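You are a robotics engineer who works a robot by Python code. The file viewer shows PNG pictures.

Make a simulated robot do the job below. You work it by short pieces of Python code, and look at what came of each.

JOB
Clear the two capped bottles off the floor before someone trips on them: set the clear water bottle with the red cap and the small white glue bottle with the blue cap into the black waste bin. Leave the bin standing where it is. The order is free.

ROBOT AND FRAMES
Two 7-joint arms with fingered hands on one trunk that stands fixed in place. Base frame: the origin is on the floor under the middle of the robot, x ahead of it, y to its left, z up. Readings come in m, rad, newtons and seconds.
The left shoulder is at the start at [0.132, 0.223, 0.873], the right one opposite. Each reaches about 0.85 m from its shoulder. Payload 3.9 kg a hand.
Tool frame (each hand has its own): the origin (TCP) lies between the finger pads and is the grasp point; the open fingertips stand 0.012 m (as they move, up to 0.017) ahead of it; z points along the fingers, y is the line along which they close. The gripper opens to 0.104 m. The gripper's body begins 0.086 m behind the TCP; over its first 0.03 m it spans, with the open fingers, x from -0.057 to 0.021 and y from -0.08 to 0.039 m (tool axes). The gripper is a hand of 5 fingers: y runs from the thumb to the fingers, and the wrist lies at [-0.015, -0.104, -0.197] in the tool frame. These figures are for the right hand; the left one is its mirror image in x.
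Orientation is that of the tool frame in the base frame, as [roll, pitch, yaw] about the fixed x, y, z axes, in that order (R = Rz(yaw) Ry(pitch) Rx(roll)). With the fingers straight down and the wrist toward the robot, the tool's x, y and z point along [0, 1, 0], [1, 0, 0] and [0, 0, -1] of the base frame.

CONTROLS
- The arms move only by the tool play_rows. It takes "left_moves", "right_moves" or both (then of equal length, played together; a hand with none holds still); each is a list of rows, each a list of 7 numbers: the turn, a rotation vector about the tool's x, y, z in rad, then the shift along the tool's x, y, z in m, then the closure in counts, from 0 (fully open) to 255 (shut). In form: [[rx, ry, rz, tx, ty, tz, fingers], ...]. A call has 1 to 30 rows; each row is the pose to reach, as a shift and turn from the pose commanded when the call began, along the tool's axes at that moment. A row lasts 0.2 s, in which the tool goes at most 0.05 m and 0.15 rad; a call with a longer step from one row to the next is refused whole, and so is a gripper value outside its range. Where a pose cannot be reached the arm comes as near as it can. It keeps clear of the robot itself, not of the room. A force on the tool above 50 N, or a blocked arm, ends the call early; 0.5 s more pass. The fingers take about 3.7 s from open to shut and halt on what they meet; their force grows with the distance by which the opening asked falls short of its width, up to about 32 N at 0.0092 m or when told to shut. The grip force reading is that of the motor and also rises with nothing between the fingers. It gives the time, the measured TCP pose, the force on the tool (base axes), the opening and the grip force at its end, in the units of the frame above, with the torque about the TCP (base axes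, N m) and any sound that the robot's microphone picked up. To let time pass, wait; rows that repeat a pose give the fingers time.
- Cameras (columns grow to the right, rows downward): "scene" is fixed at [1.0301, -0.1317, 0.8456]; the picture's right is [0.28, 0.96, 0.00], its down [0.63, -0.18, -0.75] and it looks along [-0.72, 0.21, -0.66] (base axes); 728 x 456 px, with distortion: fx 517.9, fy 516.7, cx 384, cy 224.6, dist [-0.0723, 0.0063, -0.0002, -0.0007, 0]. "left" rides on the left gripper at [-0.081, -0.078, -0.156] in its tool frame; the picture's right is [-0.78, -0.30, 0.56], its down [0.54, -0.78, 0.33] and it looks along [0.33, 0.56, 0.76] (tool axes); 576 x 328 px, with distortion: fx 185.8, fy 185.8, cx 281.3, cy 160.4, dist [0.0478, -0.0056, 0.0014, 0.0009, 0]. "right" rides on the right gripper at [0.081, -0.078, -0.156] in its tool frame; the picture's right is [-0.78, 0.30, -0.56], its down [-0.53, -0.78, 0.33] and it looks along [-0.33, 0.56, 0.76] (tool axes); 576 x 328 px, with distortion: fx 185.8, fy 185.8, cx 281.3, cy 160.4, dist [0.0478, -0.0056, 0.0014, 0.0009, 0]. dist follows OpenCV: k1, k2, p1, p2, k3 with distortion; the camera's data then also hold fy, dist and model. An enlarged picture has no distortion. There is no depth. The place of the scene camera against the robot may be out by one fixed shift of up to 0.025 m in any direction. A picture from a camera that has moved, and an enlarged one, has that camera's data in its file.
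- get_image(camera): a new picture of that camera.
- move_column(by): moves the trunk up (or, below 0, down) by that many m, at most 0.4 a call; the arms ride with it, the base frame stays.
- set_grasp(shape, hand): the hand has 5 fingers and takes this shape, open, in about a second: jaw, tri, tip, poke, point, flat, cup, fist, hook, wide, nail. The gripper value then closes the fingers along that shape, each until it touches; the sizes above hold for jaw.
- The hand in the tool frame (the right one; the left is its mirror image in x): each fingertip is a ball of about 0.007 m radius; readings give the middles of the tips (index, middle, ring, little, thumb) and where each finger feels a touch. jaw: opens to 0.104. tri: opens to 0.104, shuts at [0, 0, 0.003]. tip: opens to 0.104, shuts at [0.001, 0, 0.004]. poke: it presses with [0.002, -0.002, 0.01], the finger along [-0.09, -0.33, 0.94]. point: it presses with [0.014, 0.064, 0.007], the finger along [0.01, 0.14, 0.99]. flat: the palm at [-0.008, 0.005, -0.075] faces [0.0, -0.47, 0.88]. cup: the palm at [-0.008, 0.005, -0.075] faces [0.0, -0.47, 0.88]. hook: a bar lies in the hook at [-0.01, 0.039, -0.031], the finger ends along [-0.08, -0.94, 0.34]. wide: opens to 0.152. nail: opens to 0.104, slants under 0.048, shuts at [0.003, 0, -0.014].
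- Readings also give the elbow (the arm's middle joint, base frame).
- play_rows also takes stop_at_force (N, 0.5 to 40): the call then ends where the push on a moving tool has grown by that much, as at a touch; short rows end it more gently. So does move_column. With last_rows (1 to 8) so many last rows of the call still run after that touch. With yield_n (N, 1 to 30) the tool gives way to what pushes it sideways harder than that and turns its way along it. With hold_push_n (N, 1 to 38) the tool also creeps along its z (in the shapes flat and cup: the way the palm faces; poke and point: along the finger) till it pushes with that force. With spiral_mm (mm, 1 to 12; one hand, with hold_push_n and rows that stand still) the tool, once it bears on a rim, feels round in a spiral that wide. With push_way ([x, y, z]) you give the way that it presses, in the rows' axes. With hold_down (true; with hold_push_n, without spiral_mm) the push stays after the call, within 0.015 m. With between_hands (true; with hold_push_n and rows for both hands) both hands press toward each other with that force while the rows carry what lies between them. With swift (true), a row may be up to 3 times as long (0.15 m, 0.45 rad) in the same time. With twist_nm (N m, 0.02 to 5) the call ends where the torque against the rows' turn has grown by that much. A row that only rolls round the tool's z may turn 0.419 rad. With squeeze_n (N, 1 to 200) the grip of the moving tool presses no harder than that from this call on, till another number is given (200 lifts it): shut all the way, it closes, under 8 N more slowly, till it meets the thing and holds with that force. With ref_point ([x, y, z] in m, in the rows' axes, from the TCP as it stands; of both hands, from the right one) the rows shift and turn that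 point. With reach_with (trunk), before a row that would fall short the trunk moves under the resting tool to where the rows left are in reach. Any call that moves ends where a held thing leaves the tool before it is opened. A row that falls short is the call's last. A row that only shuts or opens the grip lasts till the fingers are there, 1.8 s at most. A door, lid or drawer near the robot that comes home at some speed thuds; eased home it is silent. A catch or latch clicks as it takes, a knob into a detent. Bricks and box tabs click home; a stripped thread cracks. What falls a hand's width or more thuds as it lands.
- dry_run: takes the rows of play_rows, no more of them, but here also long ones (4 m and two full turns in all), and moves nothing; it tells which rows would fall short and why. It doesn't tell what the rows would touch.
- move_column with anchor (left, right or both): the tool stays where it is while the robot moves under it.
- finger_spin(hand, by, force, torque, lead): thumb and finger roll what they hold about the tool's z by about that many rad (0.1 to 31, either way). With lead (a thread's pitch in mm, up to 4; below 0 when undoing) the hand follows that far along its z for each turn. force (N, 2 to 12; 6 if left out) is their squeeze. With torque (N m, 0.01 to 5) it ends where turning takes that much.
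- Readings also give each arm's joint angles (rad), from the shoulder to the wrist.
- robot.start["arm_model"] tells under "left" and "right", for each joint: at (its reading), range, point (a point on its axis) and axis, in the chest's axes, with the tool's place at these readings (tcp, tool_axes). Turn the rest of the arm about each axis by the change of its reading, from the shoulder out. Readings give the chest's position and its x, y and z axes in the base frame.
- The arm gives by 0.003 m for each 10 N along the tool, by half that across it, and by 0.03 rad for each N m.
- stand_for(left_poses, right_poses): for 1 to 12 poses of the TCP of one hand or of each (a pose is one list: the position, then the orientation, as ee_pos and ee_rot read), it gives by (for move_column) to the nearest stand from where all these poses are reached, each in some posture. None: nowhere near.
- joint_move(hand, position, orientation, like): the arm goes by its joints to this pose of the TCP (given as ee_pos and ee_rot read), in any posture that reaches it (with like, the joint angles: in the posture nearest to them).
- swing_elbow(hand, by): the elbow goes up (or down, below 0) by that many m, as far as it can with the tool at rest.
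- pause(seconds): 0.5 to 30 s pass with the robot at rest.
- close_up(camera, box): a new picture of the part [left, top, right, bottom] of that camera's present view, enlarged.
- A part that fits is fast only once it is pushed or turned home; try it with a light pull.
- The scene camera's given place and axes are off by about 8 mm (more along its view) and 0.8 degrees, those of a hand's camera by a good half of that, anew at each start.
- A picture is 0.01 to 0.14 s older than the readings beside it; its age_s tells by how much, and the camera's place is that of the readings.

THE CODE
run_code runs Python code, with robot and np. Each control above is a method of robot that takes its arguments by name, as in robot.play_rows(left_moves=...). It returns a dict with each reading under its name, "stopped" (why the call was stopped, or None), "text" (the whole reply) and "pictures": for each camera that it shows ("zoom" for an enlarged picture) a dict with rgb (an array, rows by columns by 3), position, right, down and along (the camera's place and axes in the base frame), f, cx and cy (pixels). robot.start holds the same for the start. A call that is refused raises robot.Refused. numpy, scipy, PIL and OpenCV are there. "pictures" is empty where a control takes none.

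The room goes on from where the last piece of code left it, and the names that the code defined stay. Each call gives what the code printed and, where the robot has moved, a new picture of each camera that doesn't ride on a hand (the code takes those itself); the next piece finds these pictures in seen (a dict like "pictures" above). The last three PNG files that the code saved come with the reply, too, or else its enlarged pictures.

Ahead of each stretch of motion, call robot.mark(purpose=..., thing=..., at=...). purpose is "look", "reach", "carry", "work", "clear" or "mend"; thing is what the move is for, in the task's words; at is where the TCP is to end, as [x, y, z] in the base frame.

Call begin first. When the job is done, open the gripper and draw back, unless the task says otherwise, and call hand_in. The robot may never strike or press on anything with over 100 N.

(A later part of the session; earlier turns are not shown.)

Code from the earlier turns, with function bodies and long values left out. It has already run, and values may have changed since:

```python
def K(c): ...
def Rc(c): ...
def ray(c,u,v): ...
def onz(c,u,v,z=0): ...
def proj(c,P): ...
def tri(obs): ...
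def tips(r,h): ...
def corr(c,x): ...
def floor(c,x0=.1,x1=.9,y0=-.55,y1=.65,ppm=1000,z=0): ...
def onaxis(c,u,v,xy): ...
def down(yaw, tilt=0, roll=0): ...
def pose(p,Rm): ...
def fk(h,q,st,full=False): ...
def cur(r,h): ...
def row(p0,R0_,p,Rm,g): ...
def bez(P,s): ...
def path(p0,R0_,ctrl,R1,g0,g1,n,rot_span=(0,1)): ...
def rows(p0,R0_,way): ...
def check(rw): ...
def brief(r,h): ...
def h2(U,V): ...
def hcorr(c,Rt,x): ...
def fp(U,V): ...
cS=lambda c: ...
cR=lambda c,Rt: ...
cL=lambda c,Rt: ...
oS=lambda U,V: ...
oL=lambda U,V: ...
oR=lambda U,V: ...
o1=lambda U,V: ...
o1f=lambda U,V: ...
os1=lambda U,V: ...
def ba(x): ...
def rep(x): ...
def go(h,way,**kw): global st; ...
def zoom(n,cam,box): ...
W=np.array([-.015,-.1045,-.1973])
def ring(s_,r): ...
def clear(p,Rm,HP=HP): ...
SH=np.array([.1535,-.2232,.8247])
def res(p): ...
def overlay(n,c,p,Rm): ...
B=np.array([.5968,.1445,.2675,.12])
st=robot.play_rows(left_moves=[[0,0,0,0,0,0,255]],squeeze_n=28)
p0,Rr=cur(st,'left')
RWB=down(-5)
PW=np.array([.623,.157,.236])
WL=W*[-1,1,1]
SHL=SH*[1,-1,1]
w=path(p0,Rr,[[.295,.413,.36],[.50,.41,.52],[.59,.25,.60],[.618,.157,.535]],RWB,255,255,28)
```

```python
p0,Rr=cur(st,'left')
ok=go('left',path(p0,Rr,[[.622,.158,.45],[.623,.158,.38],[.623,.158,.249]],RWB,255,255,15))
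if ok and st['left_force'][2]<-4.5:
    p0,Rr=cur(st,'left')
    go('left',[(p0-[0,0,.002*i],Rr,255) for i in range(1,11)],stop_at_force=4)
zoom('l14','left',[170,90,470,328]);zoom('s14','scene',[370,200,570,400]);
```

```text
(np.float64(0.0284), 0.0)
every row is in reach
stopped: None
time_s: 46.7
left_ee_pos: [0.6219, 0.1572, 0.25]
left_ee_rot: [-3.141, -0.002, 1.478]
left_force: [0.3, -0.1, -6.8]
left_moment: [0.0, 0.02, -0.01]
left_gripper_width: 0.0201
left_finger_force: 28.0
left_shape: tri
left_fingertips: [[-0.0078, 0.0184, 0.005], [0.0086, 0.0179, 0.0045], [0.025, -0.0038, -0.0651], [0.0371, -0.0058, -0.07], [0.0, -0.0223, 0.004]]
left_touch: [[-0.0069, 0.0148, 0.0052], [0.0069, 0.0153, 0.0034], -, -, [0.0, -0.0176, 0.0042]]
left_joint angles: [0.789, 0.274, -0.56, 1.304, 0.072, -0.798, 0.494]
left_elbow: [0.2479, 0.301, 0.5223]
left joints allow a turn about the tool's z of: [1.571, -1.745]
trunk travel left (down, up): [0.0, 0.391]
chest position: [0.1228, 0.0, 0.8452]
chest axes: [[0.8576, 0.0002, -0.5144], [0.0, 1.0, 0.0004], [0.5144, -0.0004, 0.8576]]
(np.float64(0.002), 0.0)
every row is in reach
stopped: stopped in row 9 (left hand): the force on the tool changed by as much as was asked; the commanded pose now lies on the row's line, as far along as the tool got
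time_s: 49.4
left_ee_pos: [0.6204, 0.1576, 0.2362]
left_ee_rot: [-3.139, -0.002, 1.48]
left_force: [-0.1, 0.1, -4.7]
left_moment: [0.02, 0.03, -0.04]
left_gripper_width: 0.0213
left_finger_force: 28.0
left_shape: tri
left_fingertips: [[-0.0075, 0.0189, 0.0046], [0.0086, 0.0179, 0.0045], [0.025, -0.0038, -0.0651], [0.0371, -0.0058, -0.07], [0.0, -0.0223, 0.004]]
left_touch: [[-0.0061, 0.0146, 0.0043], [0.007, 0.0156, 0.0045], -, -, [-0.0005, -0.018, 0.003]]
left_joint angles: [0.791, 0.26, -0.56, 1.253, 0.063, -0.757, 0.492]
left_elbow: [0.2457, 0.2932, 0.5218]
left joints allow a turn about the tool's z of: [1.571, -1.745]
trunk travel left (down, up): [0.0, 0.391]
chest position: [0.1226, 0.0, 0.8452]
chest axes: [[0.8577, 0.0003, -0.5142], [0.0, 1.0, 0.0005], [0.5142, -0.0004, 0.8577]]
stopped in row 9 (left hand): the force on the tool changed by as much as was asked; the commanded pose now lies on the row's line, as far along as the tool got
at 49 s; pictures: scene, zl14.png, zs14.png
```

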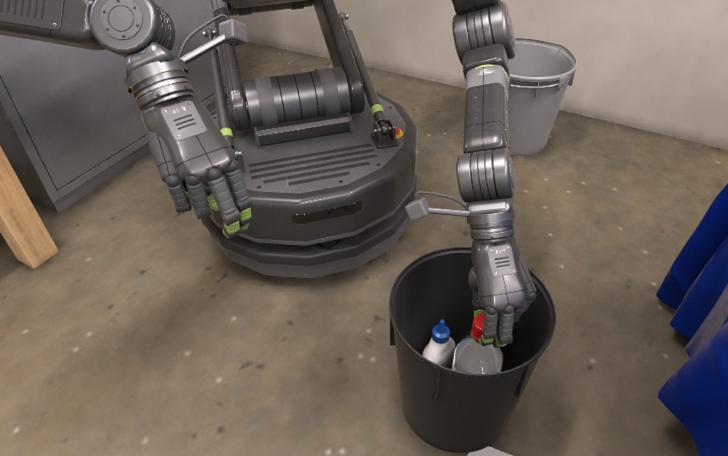

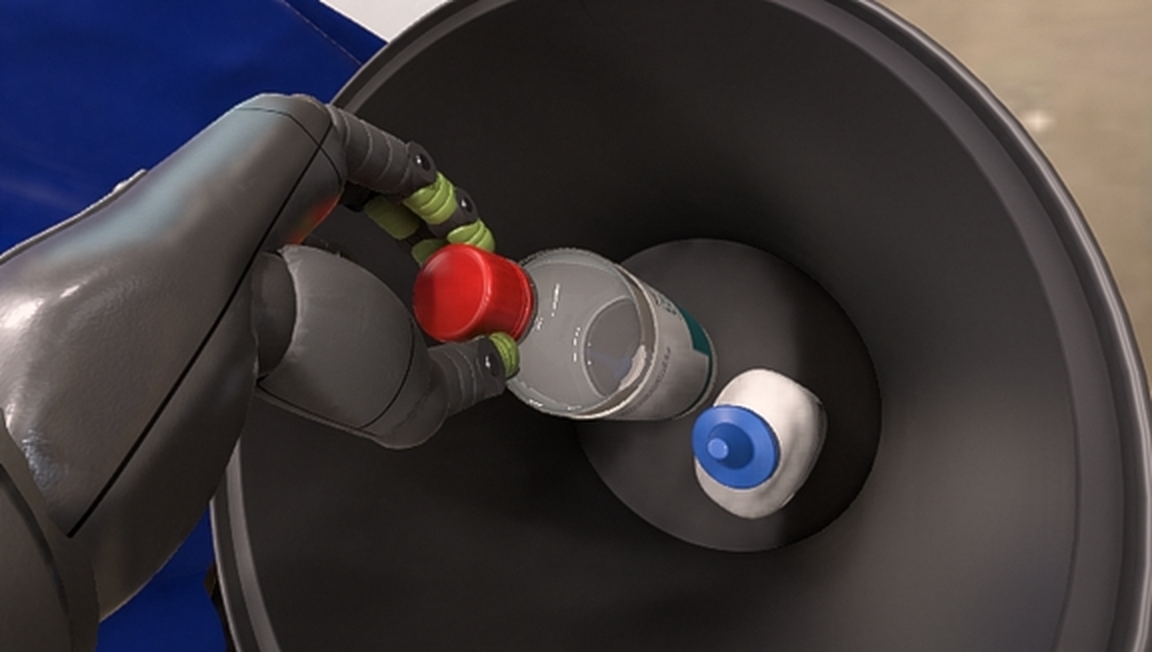

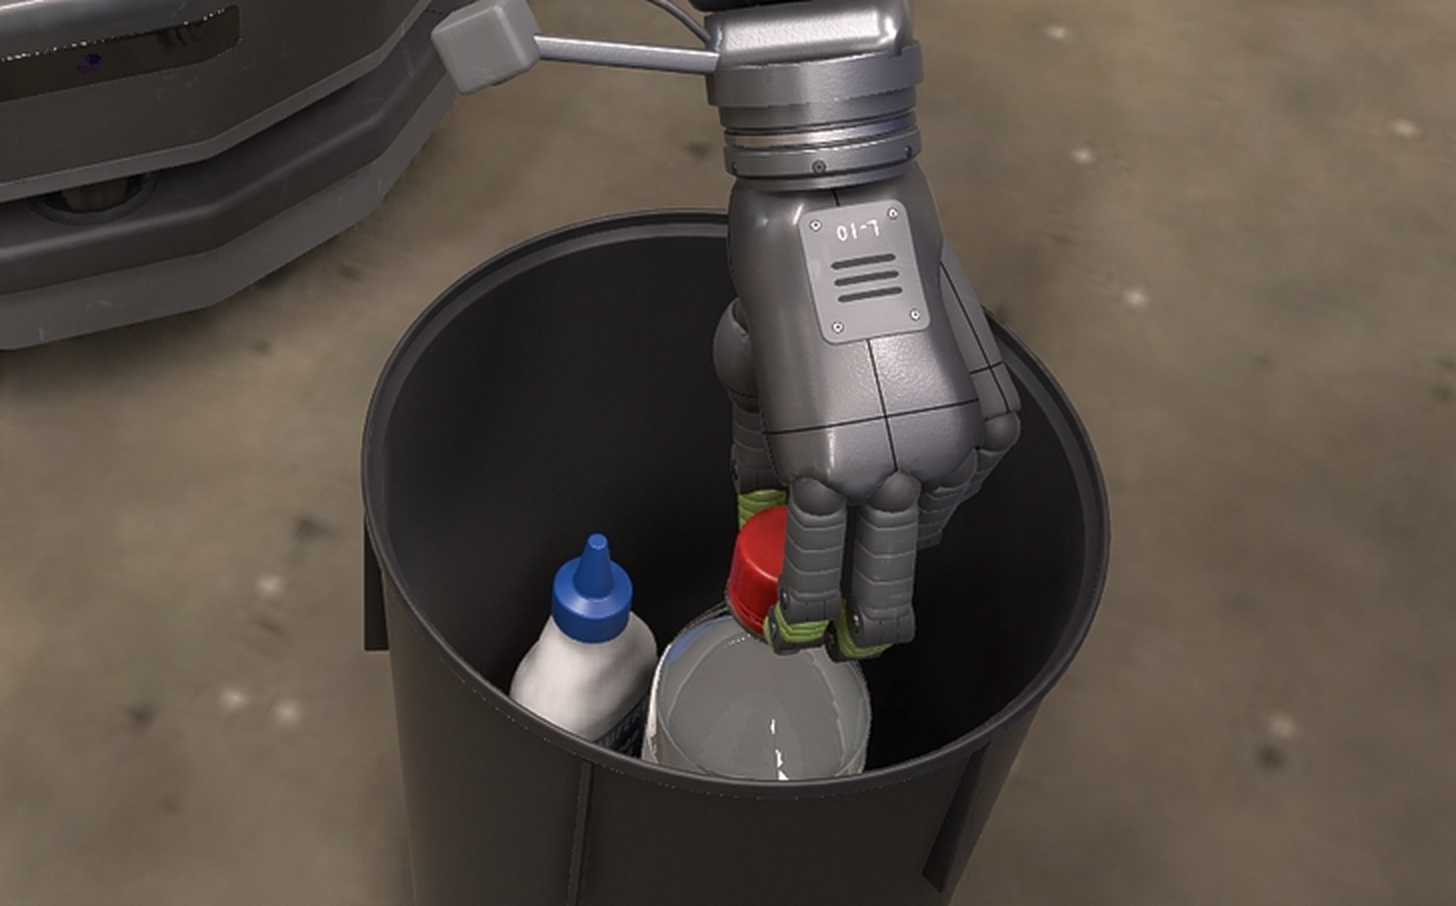

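```python
E=np.array([.55,.27,.45])
robot.mark(purpose='clear',thing='clear water bottle with the red cap',at=E.tolist())
st=robot.play_rows(left_moves=[[0,0,0,0,0,0,120]]);brief(st,'left')
if st['left_gripper_width']>.045 and 'left_touch' not in st['text']:
    p0,Rr=cur(st,'left')
    w=path(p0,Rr,[p0+[0,0,.1],p0+[-.01,.01,.18],E],RWB,120,0,14)
    rw=rows(p0,Rr,w);rr=[[0,0,0,0,0,0,int(max(0,162-14*(i+1)))] for i in range(14)]
    d=robot.dry_run(left_moves=rw,right_moves=rr)['text'];print(d.split('\n')[0])
    if d.startswith('every'):
        st=robot.play_rows(left_moves=rw,right_moves=rr);print(st['text'])
zoom('l15','left',[300,20,576,260]);zoom('s15','scene',[370,200,570,400]);
```

```text
stopped: None
time_s: 51.1
left_ee_pos: [0.6207, 0.1574, 0.2357]
left_ee_rot: [-3.141, -0.002, 1.48]
left_force: [0.0, 0.1, 0.3]
left_mean force: [0.2, 0.13, -0.57]
left_moment: [0.01, 0.01, -0.01]
left_gripper_width: 0.0556
left_finger_force: 0.1
left_shape: tri
left_fingertips: [[-0.0091, 0.0348, 0.004], [0.0089, 0.0348, 0.0038], [0.0248, -0.0072, -0.056], [0.0374, -0.0076, -0.0613], [0.0004, -0.0351, 0.0035]]
left_joint angles: [0.792, 0.258, -0.56, 1.246, 0.063, -0.754, 0.492]
left_elbow: [0.2507, 0.2941, 0.5187]
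left joints allow a turn about the tool's z of: [1.571, -1.745]
trunk travel left (down, up): [0.0, 0.391]
chest position: [0.1215, 0.0, 0.8454]
chest axes: [[0.858, 0.0003, -0.5137], [0.0, 1.0, 0.0007], [0.5137, -0.0006, 0.858]]
every row is in reach
time_s: 54.3
left_ee_pos: [0.5517, 0.2703, 0.4508]
left_ee_rot: [-3.141, -0.001, 1.488]
left_force: [0.3, 0.7, -0.9]
left_moment: [0.01, -0.01, 0.0]
left_gripper_width: 0.0965
left_finger_force: 0.0
left_shape: tri
left_fingertips: [[-0.0087, 0.0594, 0.0022], [0.0087, 0.0591, 0.0042], [0.0248, -0.007, -0.0551], [0.0374, -0.0076, -0.0613], [0.0001, -0.0585, 0.0019]]
left_joint angles: [0.599, 0.703, -0.246, 2.096, 0.461, -1.286, 0.449]
left_elbow: [0.1886, 0.4302, 0.5749]
right_ee_pos: [0.5271, -0.162, 0.4603]
right_ee_rot: [3.138, -0.006, 1.923]
right_force: [-0.7, -0.6, 0.1]
right_moment: [-0.02, 0.04, -0.05]
right_gripper_width: 0.098
right_finger_force: 0.0
right_shape: tri
right_fingertips: [[0.0094, 0.0572, 0.0041], [-0.0082, 0.059, 0.0043], [-0.0251, -0.0066, -0.0554], [-0.0358, -0.0085, -0.0609], [-0.0002, -0.058, 0.0019]]
right_joint angles: [1.592, 0.993, -1.597, 2.189, -2.667, 1.012, -2.011]
right_elbow: [0.3233, -0.4851, 0.7283]
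left joints allow a turn about the tool's z of: [3.665, -2.094]
right joints allow a turn about the tool's z of: [5.585, -0.698]
trunk travel left (down, up): [0.0, 0.391]
chest position: [0.121, 0.0002, 0.8454]
chest axes: [[0.8583, -0.0001, -0.5132], [0.0, 1.0, -0.0001], [0.5132, 0.0, 0.8583]]
at 55 s; pictures: scene, zl15.png, zs15.png
```

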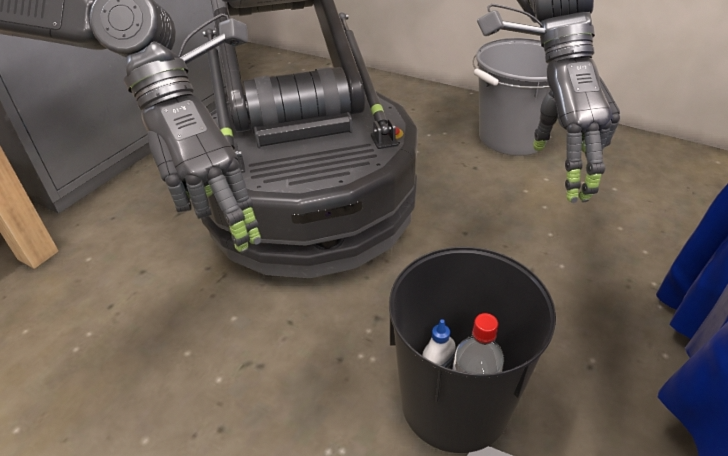

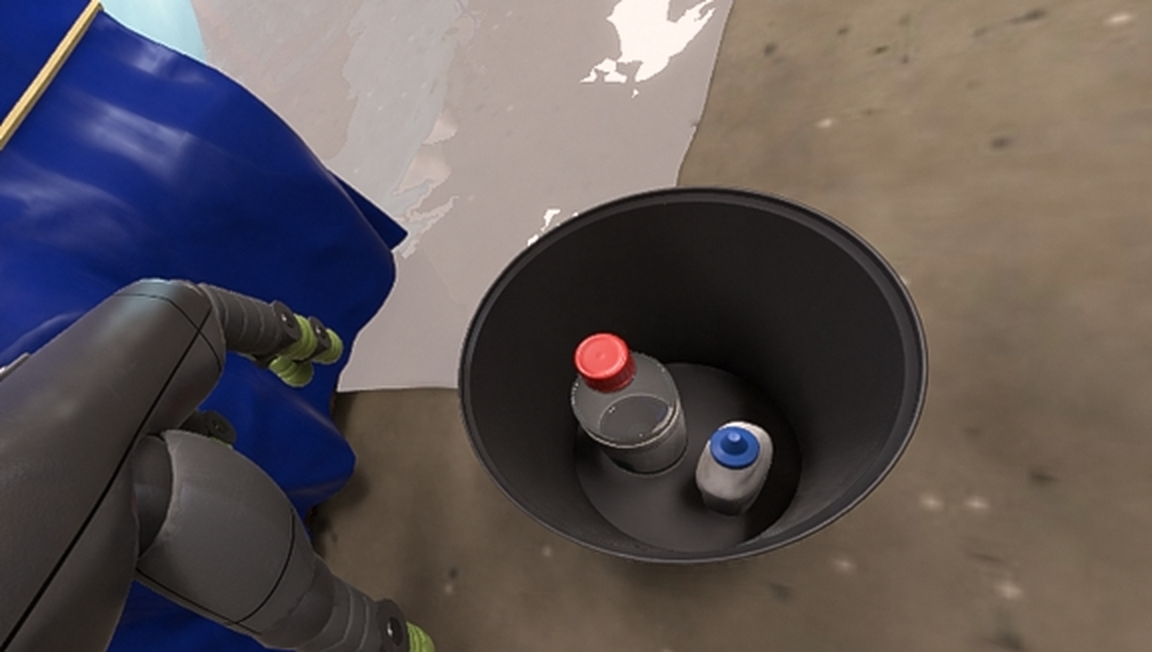

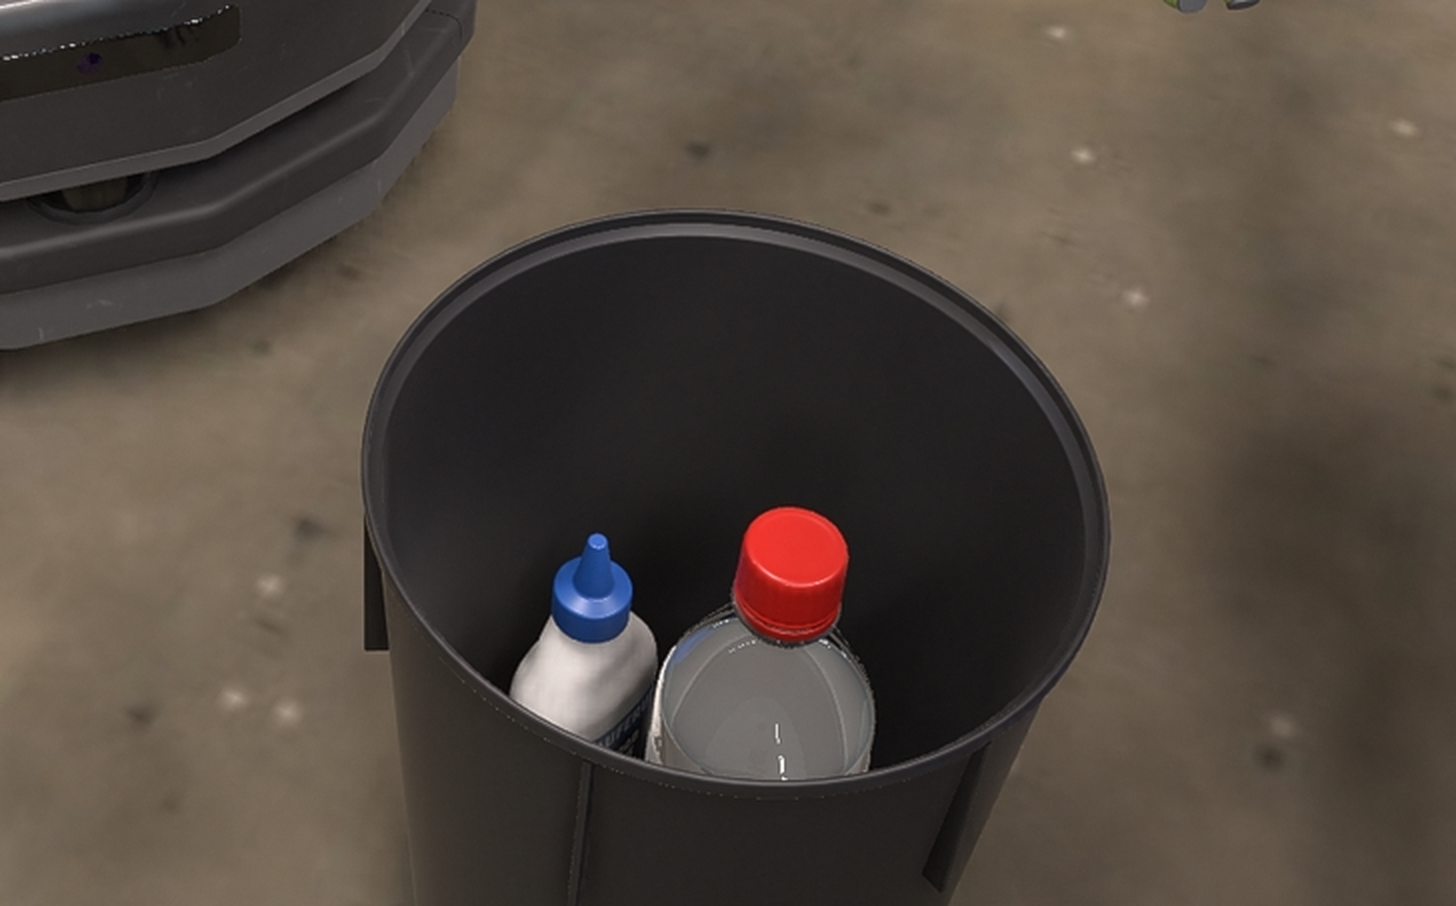

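Request:
hand_in()

```text
Handed in.
```

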